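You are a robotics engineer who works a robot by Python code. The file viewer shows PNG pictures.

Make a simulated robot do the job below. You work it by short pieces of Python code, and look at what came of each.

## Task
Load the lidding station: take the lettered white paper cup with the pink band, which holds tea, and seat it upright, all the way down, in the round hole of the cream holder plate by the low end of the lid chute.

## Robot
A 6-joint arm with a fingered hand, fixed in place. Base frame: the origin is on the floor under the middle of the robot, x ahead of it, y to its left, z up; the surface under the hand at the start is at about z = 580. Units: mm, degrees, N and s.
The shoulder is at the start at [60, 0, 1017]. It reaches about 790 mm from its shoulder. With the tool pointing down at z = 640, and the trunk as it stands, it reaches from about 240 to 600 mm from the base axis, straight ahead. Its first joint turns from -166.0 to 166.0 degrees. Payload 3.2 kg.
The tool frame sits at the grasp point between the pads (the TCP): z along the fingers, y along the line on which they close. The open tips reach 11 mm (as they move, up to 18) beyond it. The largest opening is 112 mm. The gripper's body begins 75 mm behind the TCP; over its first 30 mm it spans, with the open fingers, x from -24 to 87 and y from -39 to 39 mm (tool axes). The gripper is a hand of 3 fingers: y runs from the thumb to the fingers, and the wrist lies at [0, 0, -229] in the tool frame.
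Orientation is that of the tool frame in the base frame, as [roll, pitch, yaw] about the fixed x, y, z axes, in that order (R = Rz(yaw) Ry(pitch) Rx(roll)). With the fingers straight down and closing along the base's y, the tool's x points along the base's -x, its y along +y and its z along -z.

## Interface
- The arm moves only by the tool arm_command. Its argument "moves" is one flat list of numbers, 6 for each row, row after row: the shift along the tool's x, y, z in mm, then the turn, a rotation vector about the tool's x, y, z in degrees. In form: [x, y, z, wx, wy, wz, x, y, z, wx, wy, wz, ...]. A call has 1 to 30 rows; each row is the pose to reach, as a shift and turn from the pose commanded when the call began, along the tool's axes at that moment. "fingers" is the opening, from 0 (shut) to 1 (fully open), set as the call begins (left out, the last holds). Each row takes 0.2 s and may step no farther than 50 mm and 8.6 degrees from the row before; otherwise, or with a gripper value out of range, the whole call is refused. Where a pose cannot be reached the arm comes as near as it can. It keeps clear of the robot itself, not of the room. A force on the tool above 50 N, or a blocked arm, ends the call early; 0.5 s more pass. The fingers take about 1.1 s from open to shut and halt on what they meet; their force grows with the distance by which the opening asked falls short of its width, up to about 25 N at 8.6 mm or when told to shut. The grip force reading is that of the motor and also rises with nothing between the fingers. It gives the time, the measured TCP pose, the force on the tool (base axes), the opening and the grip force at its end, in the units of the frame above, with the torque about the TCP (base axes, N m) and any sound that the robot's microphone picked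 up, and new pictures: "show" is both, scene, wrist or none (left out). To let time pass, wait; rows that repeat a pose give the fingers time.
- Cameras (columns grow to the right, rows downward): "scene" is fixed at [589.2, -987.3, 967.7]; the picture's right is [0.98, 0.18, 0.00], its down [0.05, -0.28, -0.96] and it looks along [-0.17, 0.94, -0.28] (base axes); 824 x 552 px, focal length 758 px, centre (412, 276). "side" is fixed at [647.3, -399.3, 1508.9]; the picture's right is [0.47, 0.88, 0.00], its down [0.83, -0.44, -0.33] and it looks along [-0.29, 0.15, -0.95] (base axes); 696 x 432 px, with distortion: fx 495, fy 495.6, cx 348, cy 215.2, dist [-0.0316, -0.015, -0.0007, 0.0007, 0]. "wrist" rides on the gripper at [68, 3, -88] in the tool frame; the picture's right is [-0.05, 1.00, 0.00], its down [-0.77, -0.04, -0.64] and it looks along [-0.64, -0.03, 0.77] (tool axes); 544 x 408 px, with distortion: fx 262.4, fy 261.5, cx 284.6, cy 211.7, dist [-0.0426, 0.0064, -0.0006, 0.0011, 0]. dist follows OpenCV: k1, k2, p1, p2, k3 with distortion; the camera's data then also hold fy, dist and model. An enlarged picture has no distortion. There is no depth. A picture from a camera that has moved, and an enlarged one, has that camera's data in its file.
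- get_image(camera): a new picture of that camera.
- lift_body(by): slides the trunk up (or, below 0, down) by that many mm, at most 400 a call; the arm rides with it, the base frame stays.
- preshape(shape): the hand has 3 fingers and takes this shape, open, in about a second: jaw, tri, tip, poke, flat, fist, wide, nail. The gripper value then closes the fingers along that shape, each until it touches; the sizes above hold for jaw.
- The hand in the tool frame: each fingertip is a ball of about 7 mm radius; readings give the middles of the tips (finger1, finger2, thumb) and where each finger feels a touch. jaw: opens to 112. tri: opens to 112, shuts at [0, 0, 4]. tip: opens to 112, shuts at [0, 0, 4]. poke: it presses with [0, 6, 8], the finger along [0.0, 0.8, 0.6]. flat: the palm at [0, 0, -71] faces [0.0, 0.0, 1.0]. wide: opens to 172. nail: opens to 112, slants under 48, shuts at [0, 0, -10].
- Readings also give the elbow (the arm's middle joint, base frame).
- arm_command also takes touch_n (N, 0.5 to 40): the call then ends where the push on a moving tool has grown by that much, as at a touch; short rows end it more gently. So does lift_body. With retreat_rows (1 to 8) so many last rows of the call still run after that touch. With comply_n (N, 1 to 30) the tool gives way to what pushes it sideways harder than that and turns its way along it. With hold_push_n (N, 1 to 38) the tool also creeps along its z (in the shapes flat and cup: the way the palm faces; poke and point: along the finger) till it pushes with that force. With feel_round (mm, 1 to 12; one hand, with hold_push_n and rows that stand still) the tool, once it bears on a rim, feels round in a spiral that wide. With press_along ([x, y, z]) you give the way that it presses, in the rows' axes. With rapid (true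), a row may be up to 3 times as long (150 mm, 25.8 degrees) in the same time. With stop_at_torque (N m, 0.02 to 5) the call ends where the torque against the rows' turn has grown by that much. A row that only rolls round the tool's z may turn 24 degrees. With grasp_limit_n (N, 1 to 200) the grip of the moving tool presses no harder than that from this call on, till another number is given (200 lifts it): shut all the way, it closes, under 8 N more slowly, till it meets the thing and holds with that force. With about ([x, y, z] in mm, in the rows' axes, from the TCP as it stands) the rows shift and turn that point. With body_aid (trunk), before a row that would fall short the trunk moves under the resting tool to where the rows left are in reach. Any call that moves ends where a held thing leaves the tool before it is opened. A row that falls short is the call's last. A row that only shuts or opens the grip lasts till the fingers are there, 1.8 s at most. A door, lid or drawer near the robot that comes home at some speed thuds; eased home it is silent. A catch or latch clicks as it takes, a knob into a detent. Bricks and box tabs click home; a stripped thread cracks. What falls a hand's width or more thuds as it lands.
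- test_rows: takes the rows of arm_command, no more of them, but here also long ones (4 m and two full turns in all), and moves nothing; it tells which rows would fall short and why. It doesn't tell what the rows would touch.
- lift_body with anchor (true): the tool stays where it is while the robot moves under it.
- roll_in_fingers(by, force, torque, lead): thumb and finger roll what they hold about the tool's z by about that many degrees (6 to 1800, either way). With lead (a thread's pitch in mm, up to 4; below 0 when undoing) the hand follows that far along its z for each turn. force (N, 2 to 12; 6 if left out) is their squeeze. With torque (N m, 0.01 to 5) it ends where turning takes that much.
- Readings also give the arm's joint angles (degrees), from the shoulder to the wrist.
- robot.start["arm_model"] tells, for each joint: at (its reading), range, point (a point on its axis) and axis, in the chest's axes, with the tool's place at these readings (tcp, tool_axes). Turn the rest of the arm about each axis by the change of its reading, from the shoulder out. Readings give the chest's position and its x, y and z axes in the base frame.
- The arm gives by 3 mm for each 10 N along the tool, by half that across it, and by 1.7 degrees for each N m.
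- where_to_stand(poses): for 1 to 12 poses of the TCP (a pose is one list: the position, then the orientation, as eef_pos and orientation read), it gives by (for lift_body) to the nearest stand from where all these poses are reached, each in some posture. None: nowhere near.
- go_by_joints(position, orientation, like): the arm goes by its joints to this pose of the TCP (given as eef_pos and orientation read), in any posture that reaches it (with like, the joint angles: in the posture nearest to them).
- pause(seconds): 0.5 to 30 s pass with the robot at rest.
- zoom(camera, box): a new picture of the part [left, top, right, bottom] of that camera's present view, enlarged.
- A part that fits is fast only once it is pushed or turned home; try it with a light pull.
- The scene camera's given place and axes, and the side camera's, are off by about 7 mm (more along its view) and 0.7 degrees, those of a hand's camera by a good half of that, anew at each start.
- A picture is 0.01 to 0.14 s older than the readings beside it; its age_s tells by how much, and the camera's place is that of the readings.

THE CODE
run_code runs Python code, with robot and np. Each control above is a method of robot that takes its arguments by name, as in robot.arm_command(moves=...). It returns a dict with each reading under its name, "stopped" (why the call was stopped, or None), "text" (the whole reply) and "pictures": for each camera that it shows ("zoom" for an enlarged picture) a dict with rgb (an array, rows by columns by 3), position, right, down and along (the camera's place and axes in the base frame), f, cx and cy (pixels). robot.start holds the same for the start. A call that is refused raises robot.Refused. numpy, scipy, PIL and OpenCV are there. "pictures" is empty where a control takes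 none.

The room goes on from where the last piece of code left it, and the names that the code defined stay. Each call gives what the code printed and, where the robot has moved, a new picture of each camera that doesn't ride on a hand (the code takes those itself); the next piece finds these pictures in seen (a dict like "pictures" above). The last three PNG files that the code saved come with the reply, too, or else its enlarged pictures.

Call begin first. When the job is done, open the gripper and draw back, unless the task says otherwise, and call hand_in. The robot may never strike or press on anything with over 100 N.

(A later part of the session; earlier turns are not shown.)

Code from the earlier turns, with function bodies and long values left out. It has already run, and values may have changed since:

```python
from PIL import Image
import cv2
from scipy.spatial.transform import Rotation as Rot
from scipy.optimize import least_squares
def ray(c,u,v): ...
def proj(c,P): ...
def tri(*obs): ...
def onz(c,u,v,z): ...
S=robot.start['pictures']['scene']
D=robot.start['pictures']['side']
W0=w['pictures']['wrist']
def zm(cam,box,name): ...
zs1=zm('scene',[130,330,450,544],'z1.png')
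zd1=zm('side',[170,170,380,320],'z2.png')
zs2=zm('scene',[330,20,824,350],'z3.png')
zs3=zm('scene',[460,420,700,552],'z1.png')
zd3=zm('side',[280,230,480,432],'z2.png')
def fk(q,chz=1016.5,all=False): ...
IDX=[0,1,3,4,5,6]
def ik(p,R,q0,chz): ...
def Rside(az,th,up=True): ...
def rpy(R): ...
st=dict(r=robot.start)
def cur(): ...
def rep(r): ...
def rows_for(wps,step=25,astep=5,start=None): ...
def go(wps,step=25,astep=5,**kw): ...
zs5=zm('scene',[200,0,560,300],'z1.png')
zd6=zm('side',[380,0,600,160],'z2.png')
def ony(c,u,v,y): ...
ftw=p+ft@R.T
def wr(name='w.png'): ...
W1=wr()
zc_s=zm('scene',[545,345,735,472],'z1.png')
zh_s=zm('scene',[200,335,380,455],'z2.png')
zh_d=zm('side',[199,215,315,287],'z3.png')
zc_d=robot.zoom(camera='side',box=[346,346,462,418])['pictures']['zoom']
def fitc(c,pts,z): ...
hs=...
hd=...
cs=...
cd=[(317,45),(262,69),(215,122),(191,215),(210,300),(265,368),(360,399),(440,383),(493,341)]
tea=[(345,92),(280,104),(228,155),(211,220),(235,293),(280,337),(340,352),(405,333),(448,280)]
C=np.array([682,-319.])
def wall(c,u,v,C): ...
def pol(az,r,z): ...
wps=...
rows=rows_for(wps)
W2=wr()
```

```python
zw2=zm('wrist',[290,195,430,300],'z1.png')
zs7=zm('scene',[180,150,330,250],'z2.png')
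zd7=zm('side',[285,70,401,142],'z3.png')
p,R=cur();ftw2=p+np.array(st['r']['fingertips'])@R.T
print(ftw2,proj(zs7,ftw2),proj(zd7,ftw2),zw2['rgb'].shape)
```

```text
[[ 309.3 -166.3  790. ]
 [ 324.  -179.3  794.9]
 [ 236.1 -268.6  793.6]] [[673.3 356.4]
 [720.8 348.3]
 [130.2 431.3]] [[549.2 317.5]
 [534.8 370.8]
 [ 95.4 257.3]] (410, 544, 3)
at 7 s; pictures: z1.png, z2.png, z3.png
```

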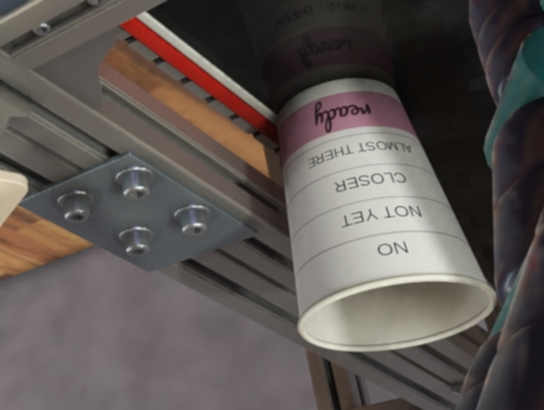

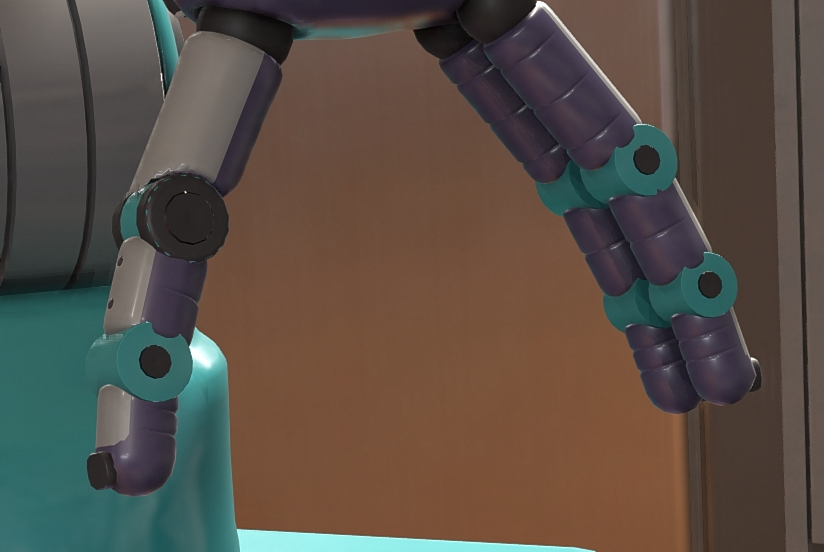

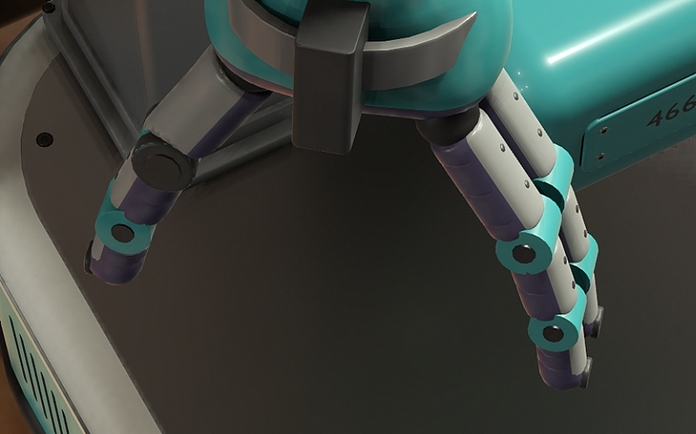

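```python
zw2b=robot.zoom(camera='wrist',box=[150,40,400,290])['pictures']['zoom'];Image.fromarray(zw2b['rgb']).resize((zw2b['rgb'].shape[1]*2,zw2b['rgb'].shape[0]*2),Image.BICUBIC).save('zw2b.png')
wps=[(pol(-58,330,800),Rside(-52,80,False)),(pol(-60,450,790),Rside(-45,85,False))]
go(wps)
W3=wr();r3=st['r']
p,R=cur();ftw3=p+np.array(st['r']['fingertips'])@R.T
print(proj(S,ftw3),proj(D,ftw3))
```

```text
pos [291.3, -388.6, 792.5] ori [-179.9, 4.9, 134.7] F [0.5, -0.1, -0.6] T [-0.02, -0.03, 0.01] grip 112.0 0.1 q [59.9, 28.8, 0.0, 77.7, -22.2, 81.4, -128.4] chz 819.7 stop None
[[263.8 256.3]
 [272.2 259.7]
 [128.2 277.2]] [[287.3 178.5]
 [282.6 189.4]
 [211.5 161.8]]
at 9 s; pictures: scene, side, zw2b.png, w.png
```

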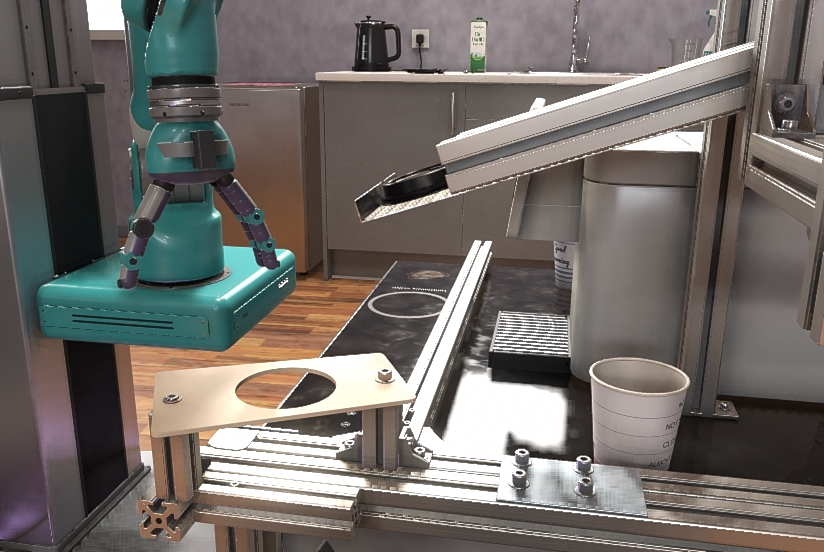

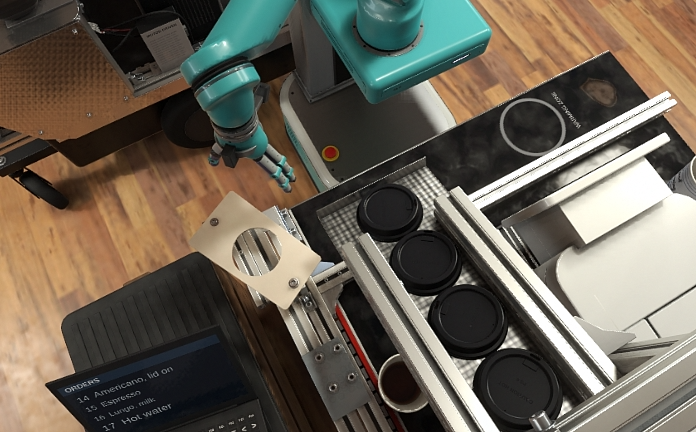

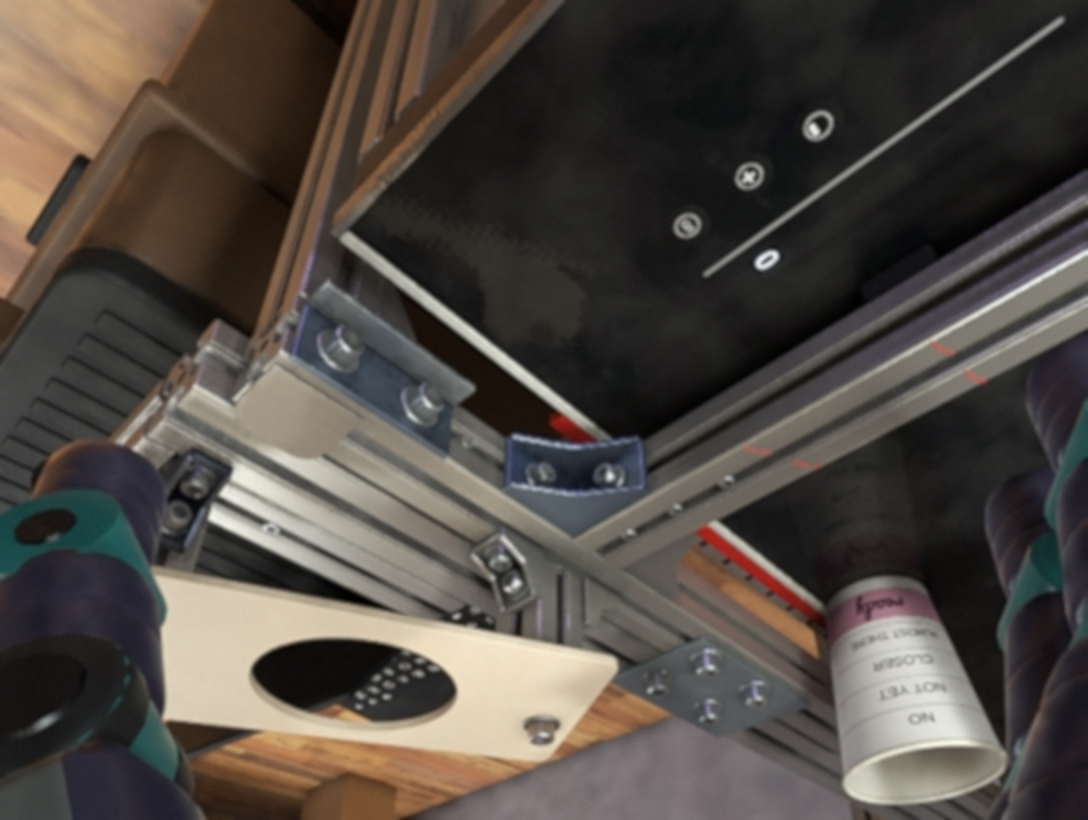

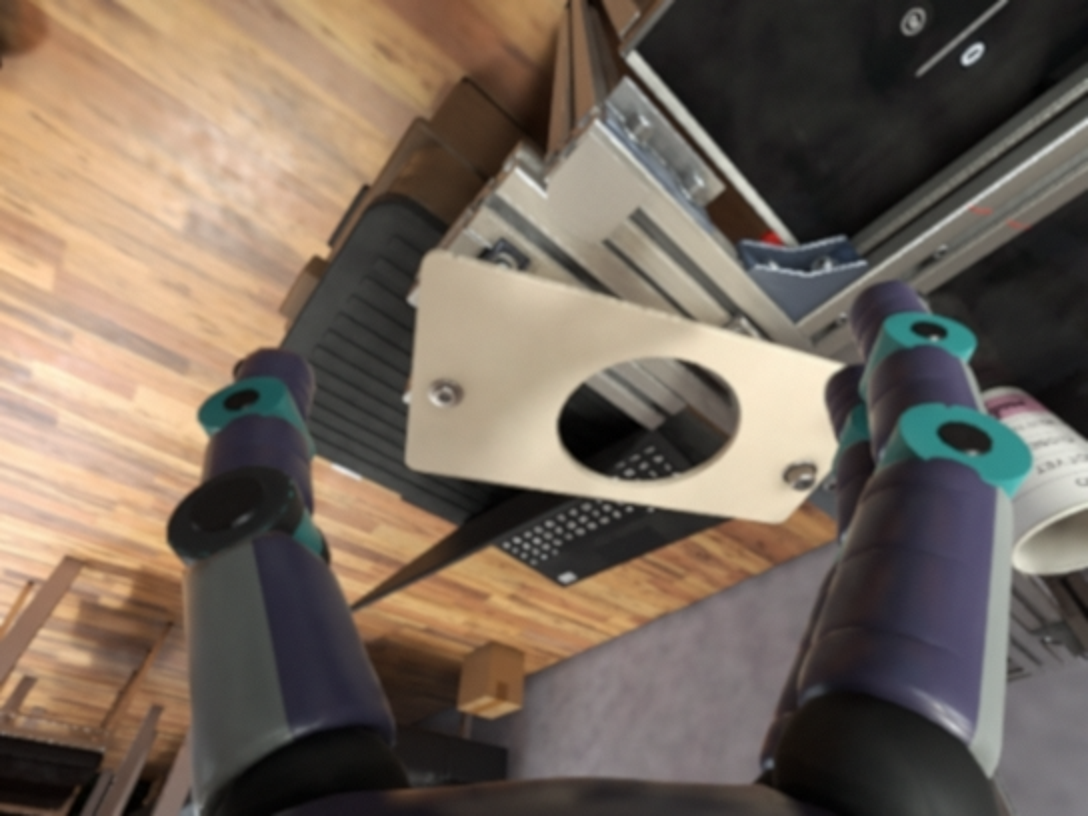

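```python
zw3=robot.zoom(camera='wrist',box=[190,95,430,275])['pictures']['zoom'];Image.fromarray(zw3['rgb']).resize((zw3['rgb'].shape[1]*2,zw3['rgb'].shape[0]*2),Image.BICUBIC).save('z1.png')
zs8=zm('scene',[110,200,290,320],'z2.png')
zd8=zm('side',[192,135,308,207],'z3.png')
print(ftw3,proj(zs8,ftw3),proj(zd8,ftw3))
print({k:v for k,v in zw3.items() if k!='rgb'})
```

```text
[[ 328.5 -338.6  786.2]
 [ 342.3 -353.3  787.5]
 [ 246.2 -433.8  788.9]] [[703.9 259. ]
 [742.4 274.4]
 [ 83.3 354.9]] [[572.6 262.5]
 [544.5 327.4]
 [117.7 162.5]]
{'position': array([ 240.6, -334.4,  874.3]), 'right': array([0.7, 0.7, 0. ]), 'down': array([ 0.5, -0.5,  0.7]), 'along': array([ 0.5, -0.5, -0.7]), 'f': 584.8, 'cx': 214.1, 'cy': 265.8, 'age_s': 0.04}
at 9 s; pictures: z1.png, z2.png, z3.png
```

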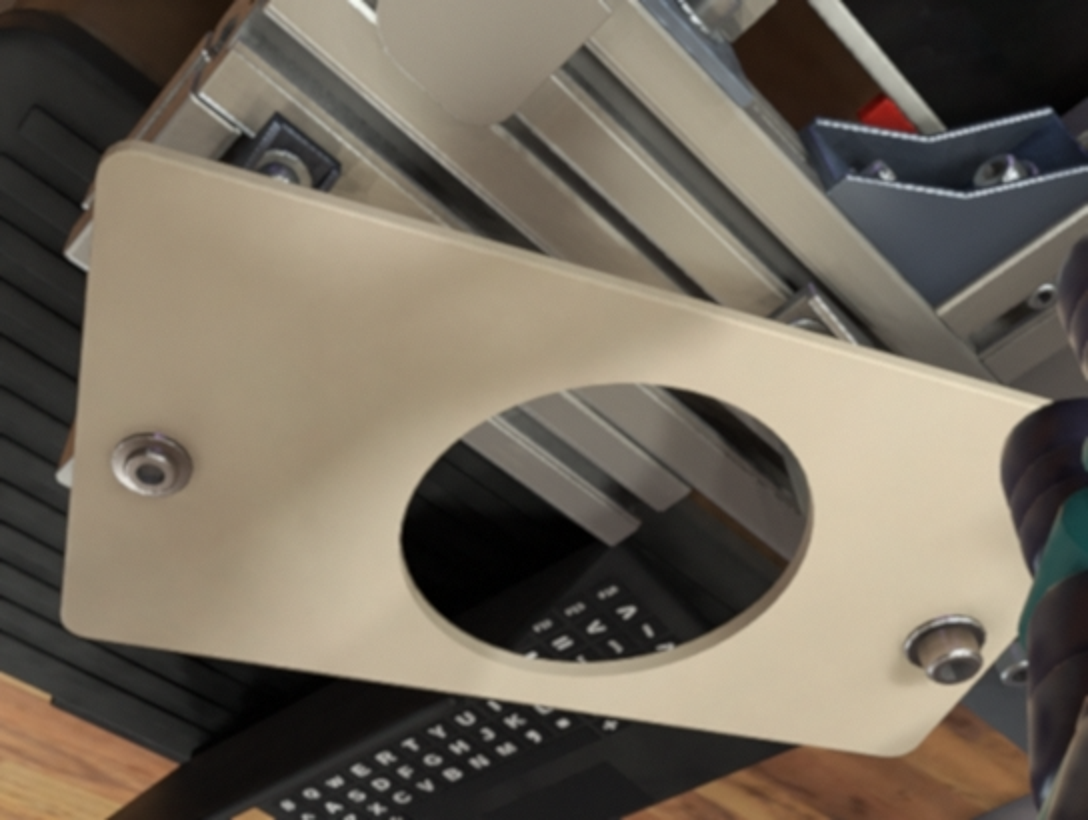

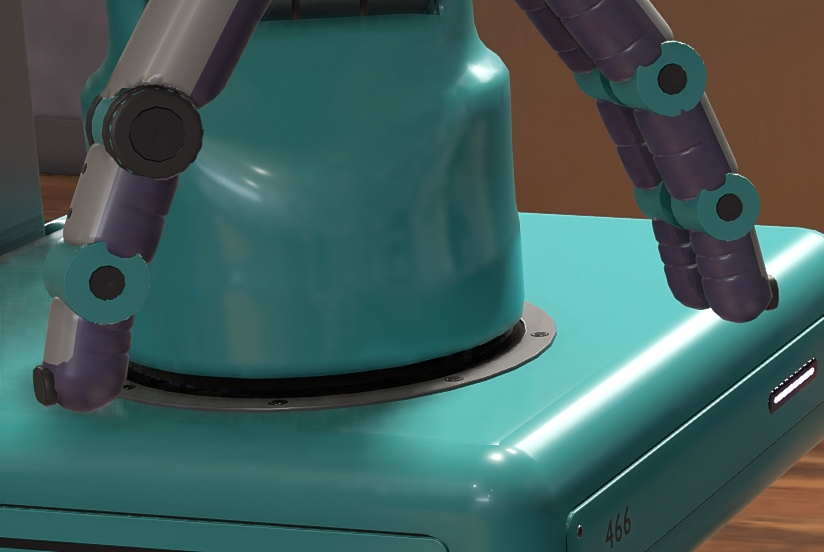

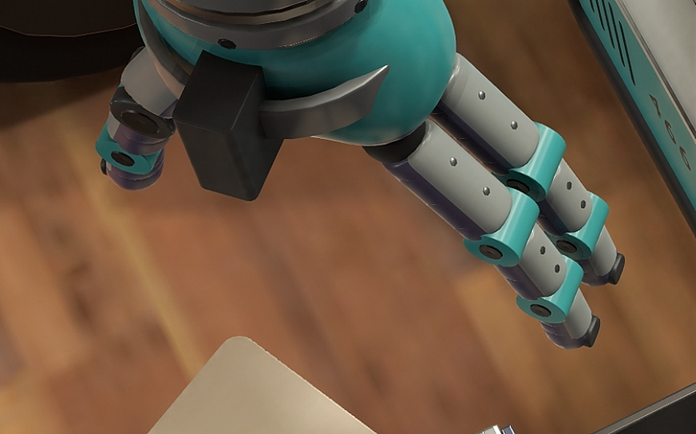

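```python
def corr(c,x):
    # x: rotvec(3, deg) and shift(3) in camera axes
    B=np.stack([c['right'],c['down'],c['along']],1).astype(float)
    B2=B@Rot.from_rotvec(np.radians(x[:3])).as_matrix()
    d={k:v for k,v in c.items()}
    d['position']=np.array(c['position'])+B@x[3:];d['right'],d['down'],d['along']=B2.T
    return d
h=lambda u,v:(u/2,v/2)
FIX=[] # (cam,kind,P,uv,sigma)
for c,k,P,uv in [(zs5,0,ftw[0],(367,424)),(zs5,0,ftw[1],(392,425)),(zs5,0,ftw[2],(335,464)),(zd6,1,ftw[2],(143,365)),(zd6,1,ftw[1],(318,297)),
 (zs7,0,ftw2[0],(674,381)),(zs7,0,ftw2[1],(722,373)),(zs7,0,ftw2[2],(136,457)),(zd7,1,ftw2[0],(578,314)),(zd7,1,ftw2[1],(562,366)),(zd7,1,ftw2[2],(117,258)),
 (zs8,0,ftw3[0],(697,277)),(zs8,0,ftw3[1],(737,288)),(zs8,0,ftw3[2],(86,371)),(zd8,1,ftw3[0],(597,261)),(zd8,1,ftw3[1],(569,325)),(zd8,1,ftw3[2],(135,163)),
 (W3,2,ftw3[2],h(273,385)),(W3,2,ftw3[0],h(887,318))]:
    FIX.append((c,k,P,uv))
LM=dict(
 hb1=[(zs1,0,(109,171)),(zh_d,1,(91,41)),(zw3,2,h(151,474))],
 hb2=[(zs1,0,(657,105)),(zh_d,1,(565,403)),(zw3,2,h(958,667)),(zw2b,2,h(541,737))],
 A=[(zs3,0,(213,208)),(zd3,1,(256,249)),(zw2,2,(135,191))],
 B=[(zs3,0,(204,278)),(zd3,1,(216,271)),(zw2,2,(77,214))],
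 C=[(zs3,0,(426,231)),(zd3,1,(287,313)),(zw2,2,(195,228))],
 Dd=[(zs3,0,(432,305)),(zd3,1,(246,336)),(zw2,2,(137,248))],
 oi=[(zh_s,0,(664,411)),(zw2b,2,h(687,225)),(W3,2,h(913,22)),(W1,2,h(170,295)),(W0,2,h(303,94))],
 plus=[(zh_s,0,(692,359)),(zw2b,2,h(749,176)),(W1,2,h(219,291)),(W0,2,h(339,91))],
 sb=[(zs1,0,(269,396)),(zh_d,1,(252,224)),(zw2b,2,h(271,529))],
 cb1=[(zw2b,2,h(629,534)),(zw3,2,h(1044,296)),(zd1,1,(497,317)),(zs1,0,(712,238))],
 cb2=[(zw2b,2,h(676,510)),(zd1,1,(535,297)),(zs1,0,(726,205))],
 red1=[(zw2b,2,h(758,451)),(W3,2,h(981,210)),(W0,2,h(279,217))],
 red2=[(zw2b,2,h(806,465)),(W3,2,h(1018,225)),(W0,2,h(281,245))],
 red3=[(zw2b,2,h(942,348)),(W0,2,h(382,210))],
 lipn=[(zs2,0,(41,302)),(zd1,1,(469,119)),(W2,2,h(595,730))],
 lipb=[(zs2,0,(52,338)),(W2,2,h(599,686))],
 lipf=[(zs2,0,(107,256)),(D,1,(425,157)),(W0,2,h(335,281))],
)
names=list(LM)
def solve():
    names=list(LM)
    P0=[tri(*[(c,*uv) for c,k,uv in LM[n]])[0] for n in names]
    def err(c,k,P,uv,X):
        o,d=ray(corr(c,X[k]),*uv);e=(P-o)-d*((P-o)@d);return e
    def f(x):
        X=x[:18].reshape(3,6);Ps=x[18:].reshape(-1,3);r=[]
        for c,k,P,uv in FIX: r.append(err(c,k,P,uv,X)/1.2)
        for n,P in zip(names,Ps):
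            for c,k,uv in LM[n]: r.append(err(c,k,P,uv,X)/(1.0 if k==2 else 0.5))
        r.append((X/np.array([[.5]*3+[5,5,9],[.5]*3+[5,5,9],[.3]*3+[3,3,4]])).ravel())
        return np.concatenate(r)
    r=least_squares(f,np.r_[np.zeros(18),np.ravel(P0)],loss='soft_l1')
    X=r.x[:18].reshape(3,6);Ps=r.x[18:].reshape(-1,3)
    with np.printoptions(precision=2): print(X)
    print('fix',np.array([np.linalg.norm(err(*a,X)) for a in FIX]))
    for n,P in zip(names,Ps): print(n,P,np.array([np.linalg.norm(err(c,k,P,uv,X)) for c,k,uv in LM[n]]))
    return X
X=solve()
cS=lambda c:corr(c,X[0]);cD=lambda c:corr(c,X[1]);cW=lambda c:corr(c,X[2])
hw=[h(*a) for a in [(401,540),(430,470),(520,403),(630,383),(730,403),(795,460),(813,515),(780,590),(690,657),(590,674),(490,655),(425,605)]]
for z in (700,703,706): print('hole',z,fitc(cS(zh_s),hs,z),fitc(cD(zh_d),hd,z),fitc(cW(zw3),hw,z))
for z in (684,688,692): print('cup',z,fitc(cS(zc_s),cs,z),fitc(cD(zc_d),cd,z))
```

```text
[[ 0.37 -0.08 -0.21  2.86  0.7  -6.57]
 [ 0.16 -0.37  0.12 -1.44  1.88  5.63]
 [-0.02  0.11  0.03 -0.89  4.52  4.28]]
fix [0.5 0.5 2.  1.7 1.9 0.6 0.7 1.1 1.2 1.  0.6 1.  0.8 0.5 0.9 1.1 0.6 1.5 0.9]
hb1 [ 303.7 -482.1  709.6] [0.  0.1 0.3]
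hb2 [ 461.5 -408.8  713.9] [0.2 0.1 0.6 0. ]
A [ 579.1 -392.2  640.3] [0.3 0.3 0.8]
B [ 578.9 -427.6  640.6] [0.1 0.  0.3]
C [ 632.6 -393.2  640.1] [0.5 0.4 0.9]
Dd [ 632.7 -429.   640.2] [0.2 0.2 0.1]
oi [ 381.2 -255.9  579. ] [0.3 0.8 0.7 0.8 0.5]
plus [ 380.6 -228.1  579.2] [0.2 0.8 0.8 0.9]
sb [ 346.4 -470.1  628.7] [0.4 0.3 0.8]
cb1 [ 467.3 -355.   635.8] [8.  7.4 0.7 3.7]
cb2 [ 468.4 -328.8  639.7] [11.2  0.9  1.4]
red1 [ 454.5 -279.3  630.4] [0.6 0.3 0.3]
red2 [ 471.7 -270.9  635.4] [ 4.   0.4 10.8]
red3 [ 454.3 -200.7  630.1] [0.4 0.4]
lipn [ 416.9 -333.8  845.3] [0.3 0.2 0.7]
lipb [ 423.8 -336.8  826.2] [0. 0.]
lipf [ 416.3 -154.8  844.7] [0.3 0.4 6.9]
hole 700 (array([ 378.8, -427.6,   42.7]), np.float64(0.6678663090444203)) (array([ 382.2, -439.9,   42.3]), np.float64(0.5123204633378151)) (array([ 389.5, -443.8,   42.8]), np.float64(0.891842373301337))
hole 703 (array([ 381.2, -434. ,   42.2]), np.float64(0.6604145781404114)) (array([ 383.2, -439.8,   42.1]), np.float64(0.5104063455435792)) (array([ 387. , -442.1,   42. ]), np.float64(0.8765008196590145))
hole 706 (array([ 383.6, -440.3,   41.7]), np.float64(0.652962846862998)) (array([ 384.2, -439.6,   42. ]), np.float64(0.5084922277263075)) (array([ 384.5, -440.3,   41.3]), np.float64(0.8611592665558732))
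cup 684 (array([ 682.4, -307.2,   45.9]), np.float64(0.851691244044126)) (array([ 681.6, -321.6,   45.1]), np.float64(0.4538629312118161))
cup 688 (array([ 681.2, -316.9,   45.3]), np.float64(0.8397325200977832)) (array([ 681.5, -322. ,   44.9]), np.float64(0.4516461558963982))
cup 692 (array([ 679.9, -326.5,   44.6]), np.float64(0.8277737963779259)) (array([ 681.3, -322.4,   44.6]), np.float64(0.4494293810379375))
at 9 s; pictures: none, as the robot has not moved
```

```python
for n in ['cb1','cb2','red2']: LM.pop(n)
LM['lipf']=LM['lipf'][:2]
X=solve()
for z in (705,706,707): print('hole',z,fitc(cS(zh_s),hs,z)[0],fitc(cD(zh_d),hd,z)[0],fitc(cW(zw3),hw,z)[0])
cw=[(297,328),(310,305),(360,282),(420,272),(470,277),(497,299),(480,320),(430,343),(370,352),(320,346)]
for z in (688,690,692): print('cup',z,fitc(cS(zc_s),cs,z)[0],fitc(cD(zc_d),cd,z)[0],fitc(cW(zw2),cw,z)[0])
C=np.array([681,-322.])
for z in (545,550,555,560,570,579): print('bottom',z,fitc(cW(zw2),[(280,112),(290,97),(310,85),(335,79),(360,78),(380,81),(393,90)],z), np.linalg.norm(onz(cW(zw2),340,78.5,z)[:2]-C))
for u,v in [(201,145),(204,225),(207,310),(210,385),(214,510),(615,198),(597,280),(576,370),(558,450),(535,545)]:
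    print((u,v),np.array(wall(cS(zc_s),u,v,C)))
for z in (630,640,650,660): print('tea',z,fitc(cD(zc_d),tea,z)[0])
print('cross rail edges',[onz(cW(zw2b),*h(*a),630) for a in [(650,500),(1088,250),(640,562),(1088,335)]])
print('table edge',[onz(cW(zw2b),*h(*a),579) for a in [(345,237),(600,438),(720,525),(820,608)]])
print('drip base',onz(cS(S),490,378,579),'post base',onz(cS(S),700,416,579))
```

```text
[[ 0.41 -0.04 -0.27  2.22  0.9  -5.2 ]
 [ 0.14 -0.45  0.1  -0.78  1.49  7.79]
 [-0.07  0.01 -0.04 -0.21  4.08  4.37]]
fix [0.1 0.8 1.7 2.6 0.7 0.5 0.7 1.2 0.6 0.3 1.  0.9 0.9 0.5 0.7 1.  0.5 1.1 0.5]
hb1 [ 303.9 -481.9  709.8] [0.1 0.1 0.1]
hb2 [ 461.3 -408.6  714.2] [0.1 0.1 0.3 0.3]
A [ 578.6 -392.2  640.9] [0.4 0.4 0.4]
B [ 578.4 -427.5  641.2] [0.1 0.1 0.5]
C [ 632.  -393.2  640.7] [0.2 0.2 0.4]
Dd [ 632.1 -428.9  640.8] [0.1 0.1 0.4]
oi [ 381.1 -255.8  579.5] [0.1 0.5 0.2 0.9 0.5]
plus [ 380.6 -228.   579.8] [0.  0.5 1.  1. ]
sb [ 346.6 -470.   629.2] [0.3 0.2 0.4]
red1 [ 454.4 -279.4  630.2] [0.7 0.4 0.5]
red3 [ 454.4 -200.9  629.7] [0.2 0.2]
lipn [ 416.8 -333.8  845.3] [0.2 0.2 0.5]
lipb [ 423.3 -335.9  826.1] [0.  0.1]
lipf [ 416.3 -156.2  845.4] [0.1 0.1]
hole 705 [ 382.6 -437.3   41.9] [ 383.7 -439.7   41.9] [ 385.2 -440.4   41.5]
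hole 706 [ 383.4 -439.4   41.7] [ 384.  -439.7   41.9] [ 384.3 -439.8   41.2]
hole 707 [ 384.2 -441.5   41.6] [ 384.4 -439.6   41.8] [ 383.5 -439.2   41. ]
cup 688 [ 680.8 -315.2   45.4] [ 680.5 -322.1   44.7] [ 692.7 -328.    48.2]
cup 690 [ 680.2 -320.    45. ] [ 680.5 -322.3   44.6] [ 687.4 -326.1   47.6]
cup 692 [ 679.6 -324.8   44.7] [ 680.4 -322.5   44.5] [ 682.  -324.3   47.1]
bottom 545 (array([ 732.1, -343.2,   33.3]), np.float64(0.8210181023485958)) 23.232258504656482
bottom 550 (array([ 724. , -340.4,   32.8]), np.float64(0.8082210054335803)) 15.290264391978063
bottom 555 (array([ 716. , -337.6,   32.3]), np.float64(0.7954239078024088)) 7.503837248105816
bottom 560 (array([ 707.9, -334.9,   31.8]), np.float64(0.7826268106472938)) 2.6988886667649594
bottom 570 (array([ 691.8, -329.4,   30.7]), np.float64(0.7570326164019754)) 17.16449731786058
bottom 579 (array([ 677.3, -324.4,   29.8]), np.float64(0.7339978414972599)) 31.504905817265676
(201, 145) [683.7 -43.3]
(204, 225) [665.1 -41.4]
(207, 310) [645.1 -39.4]
(210, 385) [627.3 -37.6]
(214, 510) [597.  -34.6]
(615, 198) [683.4  40.9]
(597, 280) [664.5  39.2]
(576, 370) [643.2  37.1]
(558, 450) [624.   35.3]
(535, 545) [600.7  32.8]
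tea 630 [ 680.4 -323.3   34.7]
tea 640 [ 680.  -324.1   34.3]
tea 650 [ 679.6 -325.    33.9]
tea 660 [ 679.2 -325.9   33.5]
cross rail edges [array([ 449.2, -330.7,  630. ]), array([ 447.3, -150.1,  630. ]), array([ 482.8, -363.4,  630. ]), array([ 484.2, -160.5,  630. ])]
table edge [array([ 297.2, -354.1,  579. ]), array([ 445.7, -354.8,  579. ]), array([ 543.7, -351.4,  579. ]), array([ 660.6, -353.9,  579. ])]
drip base [527.6 -95.7 579. ] post base [ 772.2 -156.9  579. ]
at 9 s; pictures: none, as the robot has not moved
```

```python
CUP=np.array([680.3,-322.3]);HOLE=np.array([384.0,-439.7])
def azr(p): return np.degrees(np.arctan2(p[1],p[0]-60)),np.hypot(p[0]-60,p[1])
print(azr(CUP),azr(HOLE))
for z in (626,628,630): print(z,'rail end',onz(cW(zw3),*h(613,545),z),onz(cS(zs1),590,407,z),'white',onz(cW(zw3),*h(490,125),z),onz(cS(zs1),290,307,z))
def box(c,half,R=np.eye(3)): return (np.array(c,float),np.array(half,float),R)
def bx(x0,x1,y0,y1,z0,z1): return box([(x0+x1)/2,(y0+y1)/2,(z0+z1)/2],[(x1-x0)/2,(y1-y0)/2,(z1-z0)/2])
Rc=Rot.from_euler('y',-18.5,degrees=True).as_matrix()
OB=dict(chute=box(np.array([423,-243,826])+Rc@[200,0,11],[200,94,11],Rc),
 chute2=box(np.array([423,-243,826])+Rc@[240,0,25],[160,94,25],Rc),
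 cross=bx(447,485,-380,480,579,631),rail=bx(280,900,-490,-380,579,631),bolts=bx(568,643,-438,-383,579,642),
 gus=bx(400,530,-385,-335,579,631),
 plate=box([379,-440,703],[103,56,3.5],Rot.from_euler('z',25.3,degrees=True).as_matrix()),
 post=bx(443,480,-427,-390,630,715),table=bx(295,900,-355,480,500,580),mach=bx(610,900,-120,150,579,920),head=bx(520,900,-100,130,740,920),drip=bx(515,630,-100,115,579,610))
def sd(b,P):
    q=np.abs((P-b[0])@b[2])-b[1];return np.linalg.norm(np.maximum(q,0),axis=-1)+np.minimum(q.max(-1),0)
def seg(a,b,r,n=6): return [np.r_[np.array(a)+(np.array(b)-np.array(a))*t,r] for t in np.linspace(0,1,n)]
def hand(op=63):
    H={}
    H['fing']=np.array(seg([10,op,5],[10,(op+45)/2+2,-35],9)+seg([-10,op,5],[-10,(op+45)/2+2,-35],9)+seg([0,-op,5],[0,-(op+45)/2-2,-35],10)+seg([0,50,-35],[0,25,-75],18)+seg([0,-50,-35],[0,-25,-75],12))
    H['body']=np.array(seg([0,-12,-100],[0,12,-100],29,3)+seg([0,0,-125],[0,0,-185],33))
    H['block']=np.array(seg([-38,0,-84],[-38,0,-104],10,3))
    H['cam']=np.array(seg([76,-10,-97],[76,16,-97],16,3)+seg([30,0,-100],[68,0,-112],9))
    return H
def check(path,q0,op=63,cup=None,verbose=True):
    q=np.array(q0,float);worst={}
    H=hand(op)
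    for p,R,chz in path:
        q,e=ik(p,R,q,chz);T,J=fk(q,chz,True)
        parts={k:np.c_[v[:,:3]@R.T+p,v[:,3]] for k,v in H.items()}
        a5=np.cross(J[5]-J[4],R[:,2]);a5/=np.linalg.norm(a5)+1e-9
        parts['wrist']=np.array(seg(J[5]-25*a5,J[5]+25*a5,48,3));parts['fore']=np.array(seg(J[4],J[5],45,8));parts['upper']=np.array(seg(J[1],J[3],55,6)+seg(J[3],J[4],55,3))
        line=[]
        for k,Sp in parts.items():
            for n,b in OB.items():
                d=(sd(b,Sp[:,:3])-Sp[:,3]).min()
                if d<30: line.append(f'{k}/{n}:{d:.0f}')
        if cup is not None:
            an=np.linspace(0,2*np.pi,36);pts=np.concatenate([np.c_[p[0]+r*np.cos(an),p[1]+r*np.sin(an),np.full(36,p[2]+cup-111+hh)] for hh,r in [(hh,31.8+.099*hh) for hh in range(0,105,6)]+[(111,45)]])
            for n,b in OB.items():
                d=sd(b,pts).min()
                if d<25: line.append(f'CUP/{n}:{d:.0f}')
        if verbose: print(p,chz,'q',q[IDX],'e%.1f'%e,' '.join(line))
    return q
TH=10
key=[(-27.45,699,674),(-27.45,699,686),(-27.45,665,700),(-27.45,630,714),(-27.45,600,718),(-28,570,726),(-29,545,736),(-30,510,738),(-32,480,738),(-36,450,738),(-43,435,738),(-50,430,738)]
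path=[(pol(a,r,z),Rside(a,TH,False),600) for a,r,z in key]+[(pol(-50,430,815),Rside(-50,TH,False),677),(pol(-52,490,815),Rside(-52,TH,False),677),(pol(-53.6,546,815),Rside(-53.6,TH,False),677),(pol(-53.6,546,726),Rside(-53.6,TH,False),677)]
check(path,[27,42,0,74,0,-19,-85],op=49,cup=17)
```

```text
(np.float64(-27.455815312653012), np.float64(699.0346057242087)) (np.float64(-53.61475920905091), np.float64(546.1795400781688))
626 rail end [ 452.4 -485.9  626. ] [ 448.2 -451.7  626. ] white [ 333.1 -416.4  626. ] [ 327.6 -408.7  626. ]
628 rail end [ 450.8 -484.7  628. ] [ 449.  -454.9  628. ] white [ 332.4 -415.8  628. ] [ 329.1 -412.1  628. ]
630 rail end [ 449.1 -483.5  630. ] [ 449.9 -458.   630. ] white [ 331.6 -415.1  630. ] [ 330.7 -415.5  630. ]
[ 680.3 -322.2  674. ] 600 q [ 27.4  42.2  73.5   4.7 -18.1 -85.6] e0.0 fing/bolts:29 cam/table:20 fore/chute:27 CUP/rail:21 CUP/table:0
[ 680.3 -322.2  686. ] 600 q [ 27.4  41.4  72.3   4.1 -15.8 -86.2] e0.0 fore/chute:20 CUP/rail:22 CUP/table:12
[ 650.1 -306.5  700. ] 600 q [ 27.4  33.5  83.4   5.1 -19.6 -85.2] e0.0 fore/chute:16
[ 619.1 -290.4  714. ] 600 q [ 27.4  26.   93.1   5.7 -22.  -84.6] e0.0 cam/cross:25 wrist/chute:24 fore/chute:19
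[ 592.4 -276.6  718. ] 600 q [ 27.4  20.3 101.2   6.5 -24.9 -83.8] e0.0 cam/cross:14 wrist/chute:23 fore/chute:29
[ 563.3 -267.6  726. ] 600 q [ 27.9  14.4 108.2   6.8 -26.2 -83.5] e0.0 cam/cross:21 wrist/chute:29
[ 536.7 -264.2  736. ] 600 q [ 28.9   9.2 113.    6.7 -25.8 -83.6] e0.0 CUP/cross:23
[ 501.7 -255.   738. ] 600 q [ 29.9   2.8 120.7   7.1 -27.2 -83.2] e0.0 block/chute:23 CUP/cross:13
[ 467.1 -254.4  738. ] 600 q [ 31.9  -2.7 127.    7.3 -28.2 -83. ] e0.0 CUP/cross:13
[ 424.1 -264.5  738. ] 600 q [ 35.9  -8.4 132.9   7.4 -28.3 -83. ] e0.0 CUP/cross:13
[ 378.1 -296.7  738. ] 600 q [ 42.9 -11.4 135.6   7.4 -28.  -83.1] e0.0 CUP/gus:18
[ 336.4 -329.4  738. ] 600 q [ 49.9 -12.4 136.5   7.3 -27.9 -83.1] e0.0 CUP/rail:23 CUP/plate:24
[ 336.4 -329.4  815. ] 677 q [ 49.9 -12.4 136.5   7.3 -27.9 -83.1] e0.0 
[ 361.7 -386.1  815. ] 677 q [ 51.9  -0.9 125.    7.3 -27.9 -83.1] e0.0 fing/chute:20 CUP/plate:14
[ 384.  -439.5  815. ] 677 q [ 53.5   9.2 112.6   6.6 -25.2 -83.8] e0.0 CUP/plate:14
[ 384.  -439.5  726. ] 677 q [ 53.5  19.  121.5  12.4 -47.1 -77.8] e0.0 fing/plate:-0 fing/post:9 body/plate:23 cam/rail:27 CUP/rail:1 CUP/plate:-2 CUP/post:20
at 9 s; pictures: none, as the robot has not moved
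```

```python
TH=8
p,R=cur()
path=[(pol(-57,440,795),Rside(-52,70,False),820),(pol(-55,435,795),Rside(-55,50,False),820),(pol(-55,435,795),Rside(-55,50,False),660),(pol(-53,435,795),Rside(-53,30,False),660),(pol(-52,435,795),Rside(-52,TH,False),660),(pol(-52,435,735),Rside(-52,TH,False),600)]
check(path,st['r']['joint angles'])
wps=[(a,b) for a,b,c in path[:2]]
print(robot.test_rows(moves=rows_for(wps).ravel().tolist())['text'])
go(wps)
rep(robot.lift_body(by=-160,anchor=True))
```

```text
[ 299.6 -369.   795. ] 820 q [  58.    15.8  100.6  -10.4   51.  -111.2] e0.0 
[ 309.5 -356.3  795. ] 820 q [ 54.9   6.1 123.5  -3.3  12.  -92.7] e0.0 
[ 309.5 -356.3  795. ] 660 q [  54.9   -1.8   96.2  -14.1   53.1 -103.9] e0.0 
[ 321.8 -347.4  795. ] 660 q [ 52.9 -10.8 118.6  -3.9  14.1 -93.1] e0.0 
[ 327.8 -342.8  795. ] 660 q [ 51.9 -10.5 137.5   8.8 -33.6 -81.6] e0.0 
[ 327.8 -342.8  735. ] 600 q [ 51.9 -10.5 137.5   8.8 -33.6 -81.6] e0.0 
every row is in reach
fingertips at the last pose, as now bent (base frame): [[353.0, -318.0, 784.0], [362.0, -330.0, 797.0], [255.0, -395.0, 792.0]]
pos [304.9, -356.9, 794.8] ori [-179.9, 40.0, 125.3] F [0.1, 0.6, -0.5] T [-0.01, -0.01, 0.01] grip 112.0 0.2 q [55.8, 5.8, 0.0, 123.9, 0.3, 11.9, -97.0] chz 819.7 stop None
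pos [304.4, -357.0, 795.1] ori [-179.9, 40.0, 125.3] F [-0.7, -0.3, 0.7] T [0.02, -0.02, 0.0] grip 112.0 0.1 q [55.9, -2.1, 0.0, 95.9, -13.3, 53.9, -105.9] chz 655.9 stop None
at 14 s; pictures: scene, side
```

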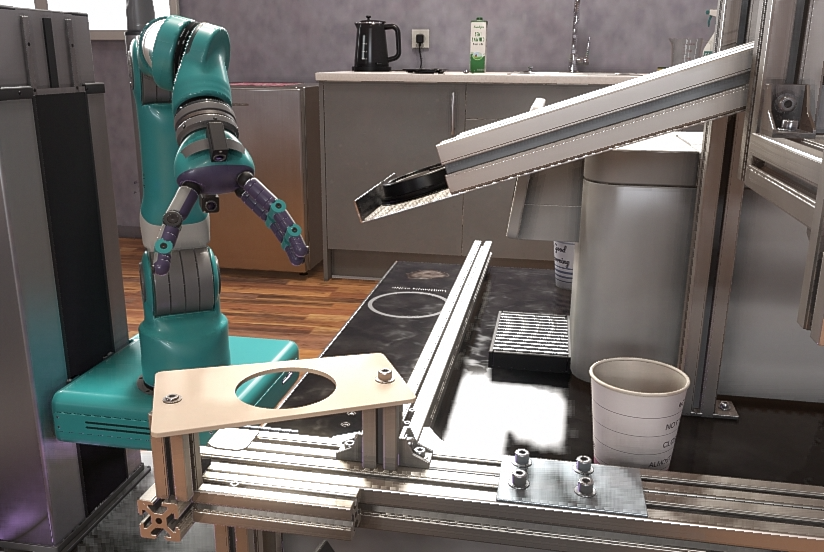

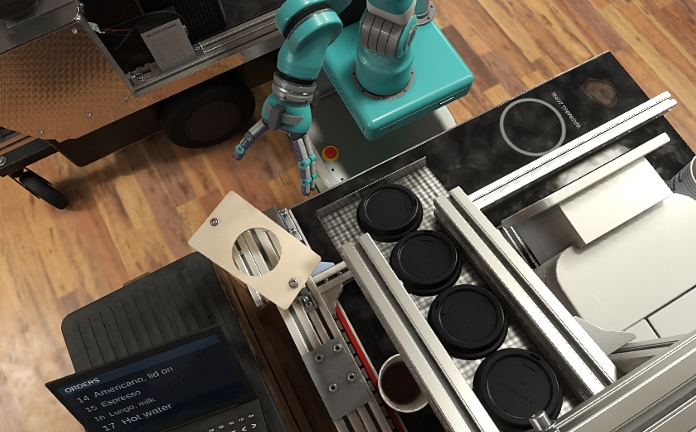

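```python
qa=np.array(st['r']['joint angles']);chz=st['r']['chest position'][2]
print(fk(qa,chz)[:3,3],rpy(fk(qa,chz)[:3,:3]))
qb,e=ik(pol(-55,435,800),Rside(-55,TH,False),[55,-10,0,137,8,-33,-81],chz);print(qb,e)
wps=[]
for t in np.linspace(0,1,13)[1:]:
    T=fk(qa+(qb-qa)*t,chz);wps.append((T[:3,3],T[:3,:3]))
check([(a,b,chz) for a,b in wps],qa)
rows=rows_for(wps);print(len(rows),robot.test_rows(moves=rows.ravel().tolist())['text'])
```

```text
[ 304.8 -357.2  794. ] [-179.9   40.   125.4]
[ 54.9 -11.5   0.  136.1   8.1 -30.9 -82.3] 1.7414326376706618e-13
[ 308.1 -362.7  791.5] 655.9 q [  55.8   -2.9   99.3  -11.5   46.8 -103.9] e0.0 
[ 311.3 -367.3  789.6] 655.9 q [  55.7   -3.7  102.6   -9.7   39.8 -102. ] e0.0 
[ 314.  -370.9  788.3] 655.9 q [  55.7   -4.4  106.    -8.    32.7 -100. ] e0.0 
[ 316.2 -373.5  787.6] 655.9 q [ 55.6  -5.2 109.3  -6.2  25.6 -98. ] e0.0 
[ 317.9 -375.1  787.6] 655.9 q [ 55.5  -6.  112.7  -4.4  18.6 -96.1] e0.0 
[ 318.9 -375.6  788. ] 655.9 q [ 55.4  -6.8 116.   -2.6  11.5 -94.1] e0.0 
[ 319.2 -375.1  789. ] 655.9 q [ 55.3  -7.6 119.4  -0.8   4.5 -92.1] e0.0 
[ 318.8 -373.5  790.5] 655.9 q [ 55.2  -8.4 122.7   1.   -2.6 -90.2] e0.0 
[ 317.6 -370.9  792.4] 655.9 q [ 55.2  -9.1 126.1   2.7  -9.7 -88.2] e0.0 
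[ 315.6 -367.2  794.6] 655.9 q [ 55.1  -9.9 129.4   4.5 -16.7 -86.3] e0.0 
[ 312.9 -362.3  797.2] 655.9 q [ 55.  -10.7 132.8   6.3 -23.8 -84.3] e0.0 
[ 309.5 -356.3  800. ] 655.9 q [ 54.9 -11.5 136.1   8.1 -30.9 -82.3] e0.0 
12 every row is in reach
fingertips at the last pose, as now bent (base frame): [[363.0, -324.0, 789.0], [365.0, -326.0, 808.0], [261.0, -396.0, 799.0]]
at 14 s; pictures: scene, side
```

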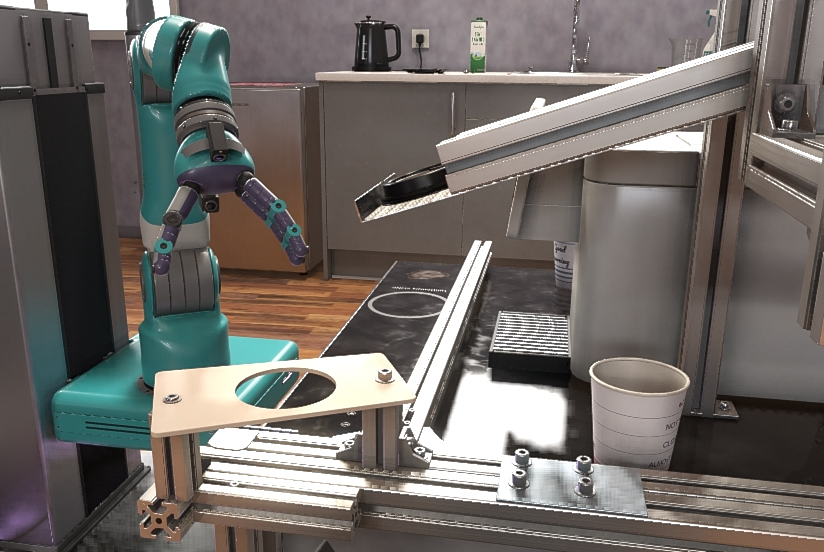

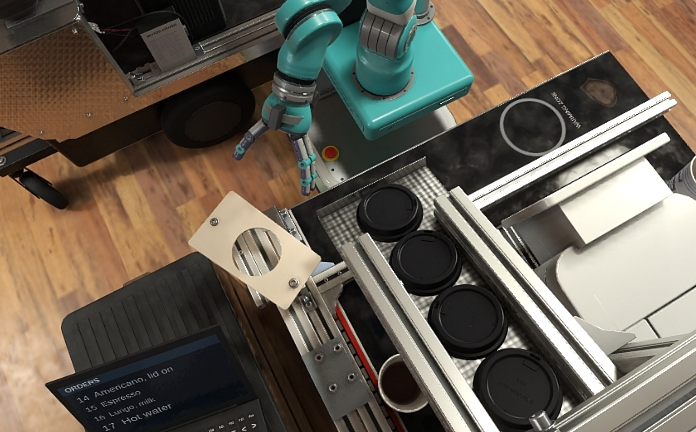

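```python
go(wps)
print(wps[-1][0],rpy(wps[-1][1]))
rep(robot.pause(seconds=0.5))
W4=wr()
```

```text
pos [311.8, -355.5, 798.7] ori [-178.9, 81.8, 125.8] F [-0.4, -0.8, -0.8] T [0.01, 0.05, 0.0] grip 112.0 0.0 q [54.3, -11.1, 0.0, 136.5, 10.0, -31.6, -83.7] chz 656.1 stop None
[ 309.5 -356.3  800. ] [180.  82. 125.]
pos [311.6, -355.4, 798.7] ori [-178.7, 81.9, 126.0] F [0.2, 0.0, -0.8] T [0.01, 0.0, 0.01] grip 112.0 0.0 q [54.4, -11.1, 0.0, 136.5, 9.8, -31.5, -83.6] chz 656.1 stop None
at 18 s; pictures: scene, side, w.png
```

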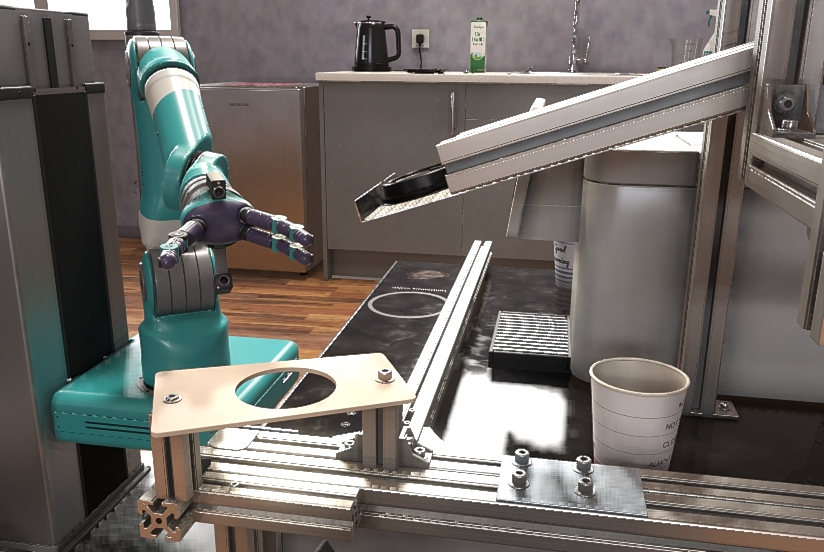

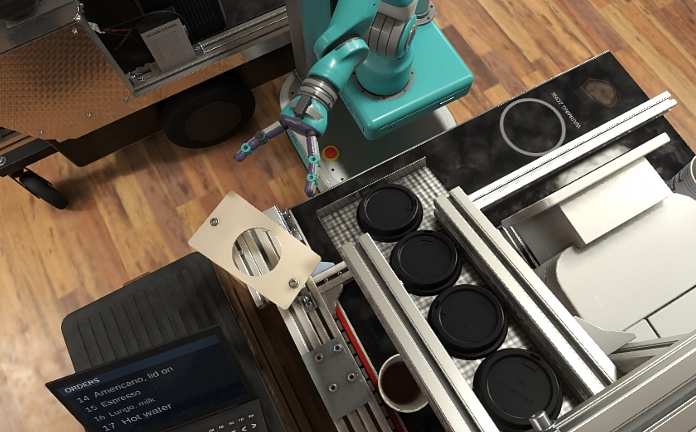

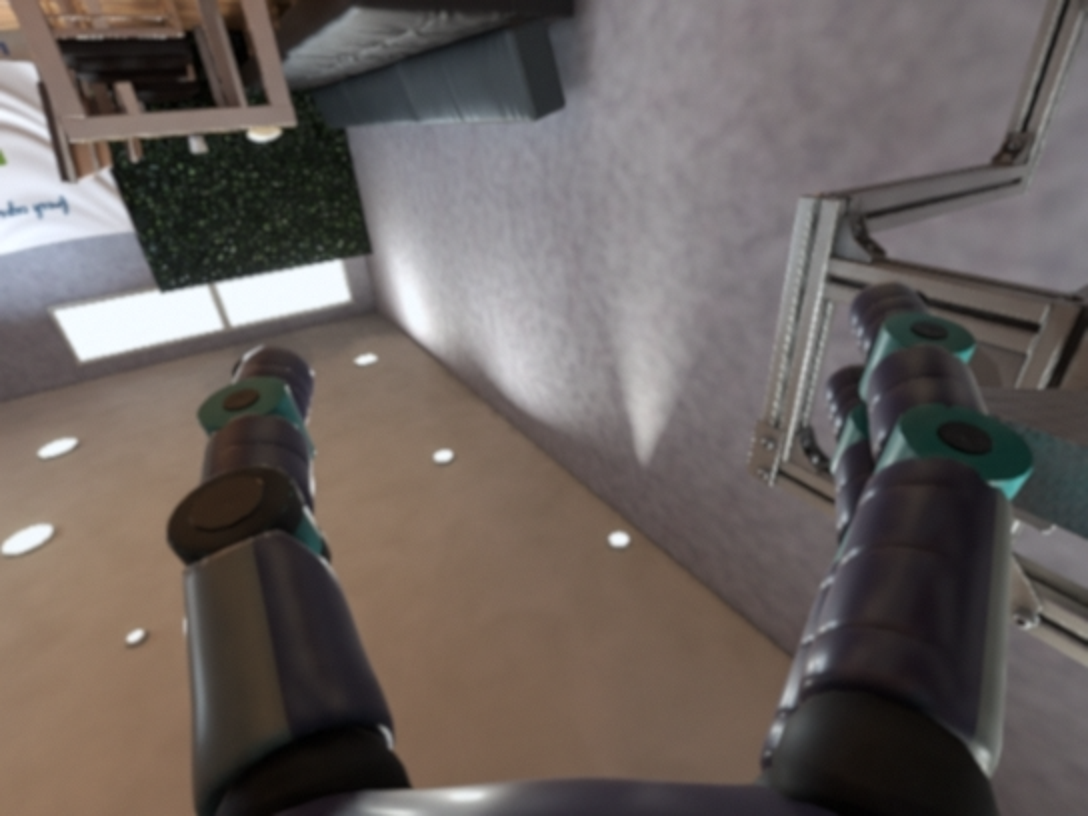

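```python
rep(robot.lift_body(by=-62))
def PS(a,r,z): return (pol(a,r,z),Rside(a,TH,False))
key=[(-50,432,738),(-43,435,738),(-36,450,738),(-32,480,738),(-30,510,738)]
check([(*PS(*k),st['r']['chest position'][2]) for k in key],st['r']['joint angles'])
go([PS(*k) for k in key],step=15,astep=2.5)
print(PS(*key[-1])[0])
```

```text
pos [311.0, -355.2, 736.1] ori [-178.7, 81.8, 126.1] F [-0.1, 0.0, 0.1] T [-0.01, 0.02, 0.0] grip 112.0 0.0 q [54.4, -11.2, 0.0, 136.4, 9.7, -31.3, -83.6] chz 595.5 stop None
[ 337.7 -330.9  738. ] 595.5 q [ 49.9 -11.9 136.9   8.2 -31.3 -82.2] e0.0 
[ 378.1 -296.7  738. ] 595.5 q [ 42.9 -11.3 136.4   8.2 -31.4 -82.2] e0.0 
[ 424.1 -264.5  738. ] 595.5 q [ 35.9  -8.3 133.6   8.3 -31.6 -82.1] e0.0 
[ 467.1 -254.4  738. ] 595.5 q [ 31.9  -2.6 127.7   8.2 -31.4 -82.1] e0.0 
[ 501.7 -255.   738. ] 595.5 q [ 29.9   2.9 121.4   7.9 -30.5 -82.4] e0.0 block/chute:26
pos [504.3, -254.9, 739.7] ori [-179.8, 82.2, 150.4] F [0.0, -0.5, 0.3] T [-0.04, -0.03, 0.01] grip 112.0 0.0 q [29.8, 3.0, 0.0, 121.0, 8.1, -30.2, -82.7] chz 595.5 stop None
[ 501.7 -255.   738. ]
at 23 s; pictures: scene, side
```

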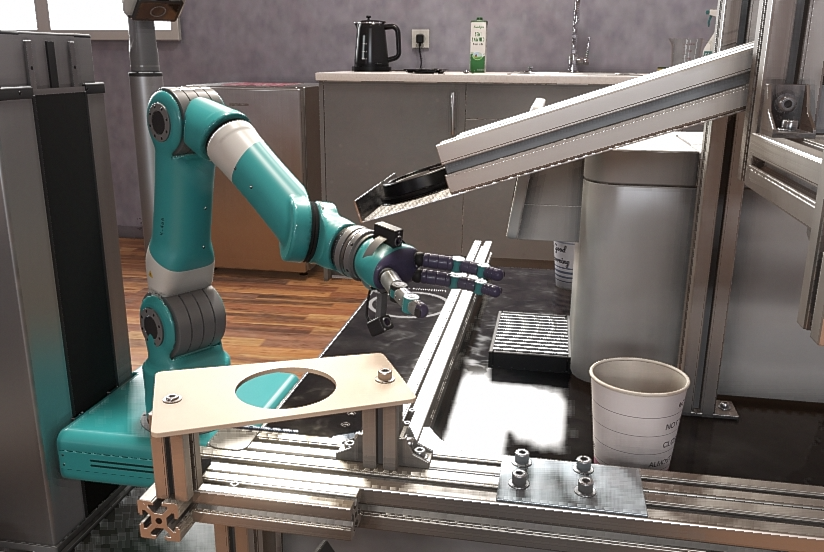

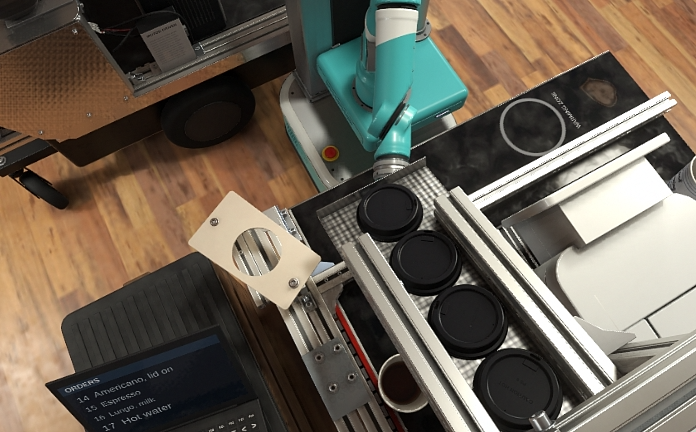

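```python
def overlay(name='z1.png',box=[140,70,520,360],op=63):
    z=cS(robot.zoom(camera='scene',box=box)['pictures']['zoom']);im=z['rgb'].copy()
    q=np.array(st['r']['joint angles']);chz=st['r']['chest position'][2];T,J=fk(q,chz,True);p,R=cur()
    Sp=[np.c_[v[:,:3]@R.T+p,v[:,3]] for k,v in hand(op).items() if k!='fing']+[np.array(seg(J[4],J[5],45,8)),np.array([[*J[5],48]])]
    for s in np.concatenate(Sp):
        u=proj(z,s[:3])[0];rr=z['f']*s[3]/((s[:3]-z['position'])@z['along'])
        cv2.circle(im,(int(u[0]),int(u[1])),int(rr),(255,255,0),1)
    for a,b in [((423,-336,826),(423,-150,826)),((448,-380,630),(448,0,630)),((484,-380,630),(484,0,630))]:
        u=proj(z,[a,b]).astype(int);cv2.line(im,tuple(map(int,u[0])),tuple(map(int,u[1])),(255,0,0),1)
    Image.fromarray(im).save(name);return z
overlay();
```

```text
at 23 s; pictures: z1.png
```

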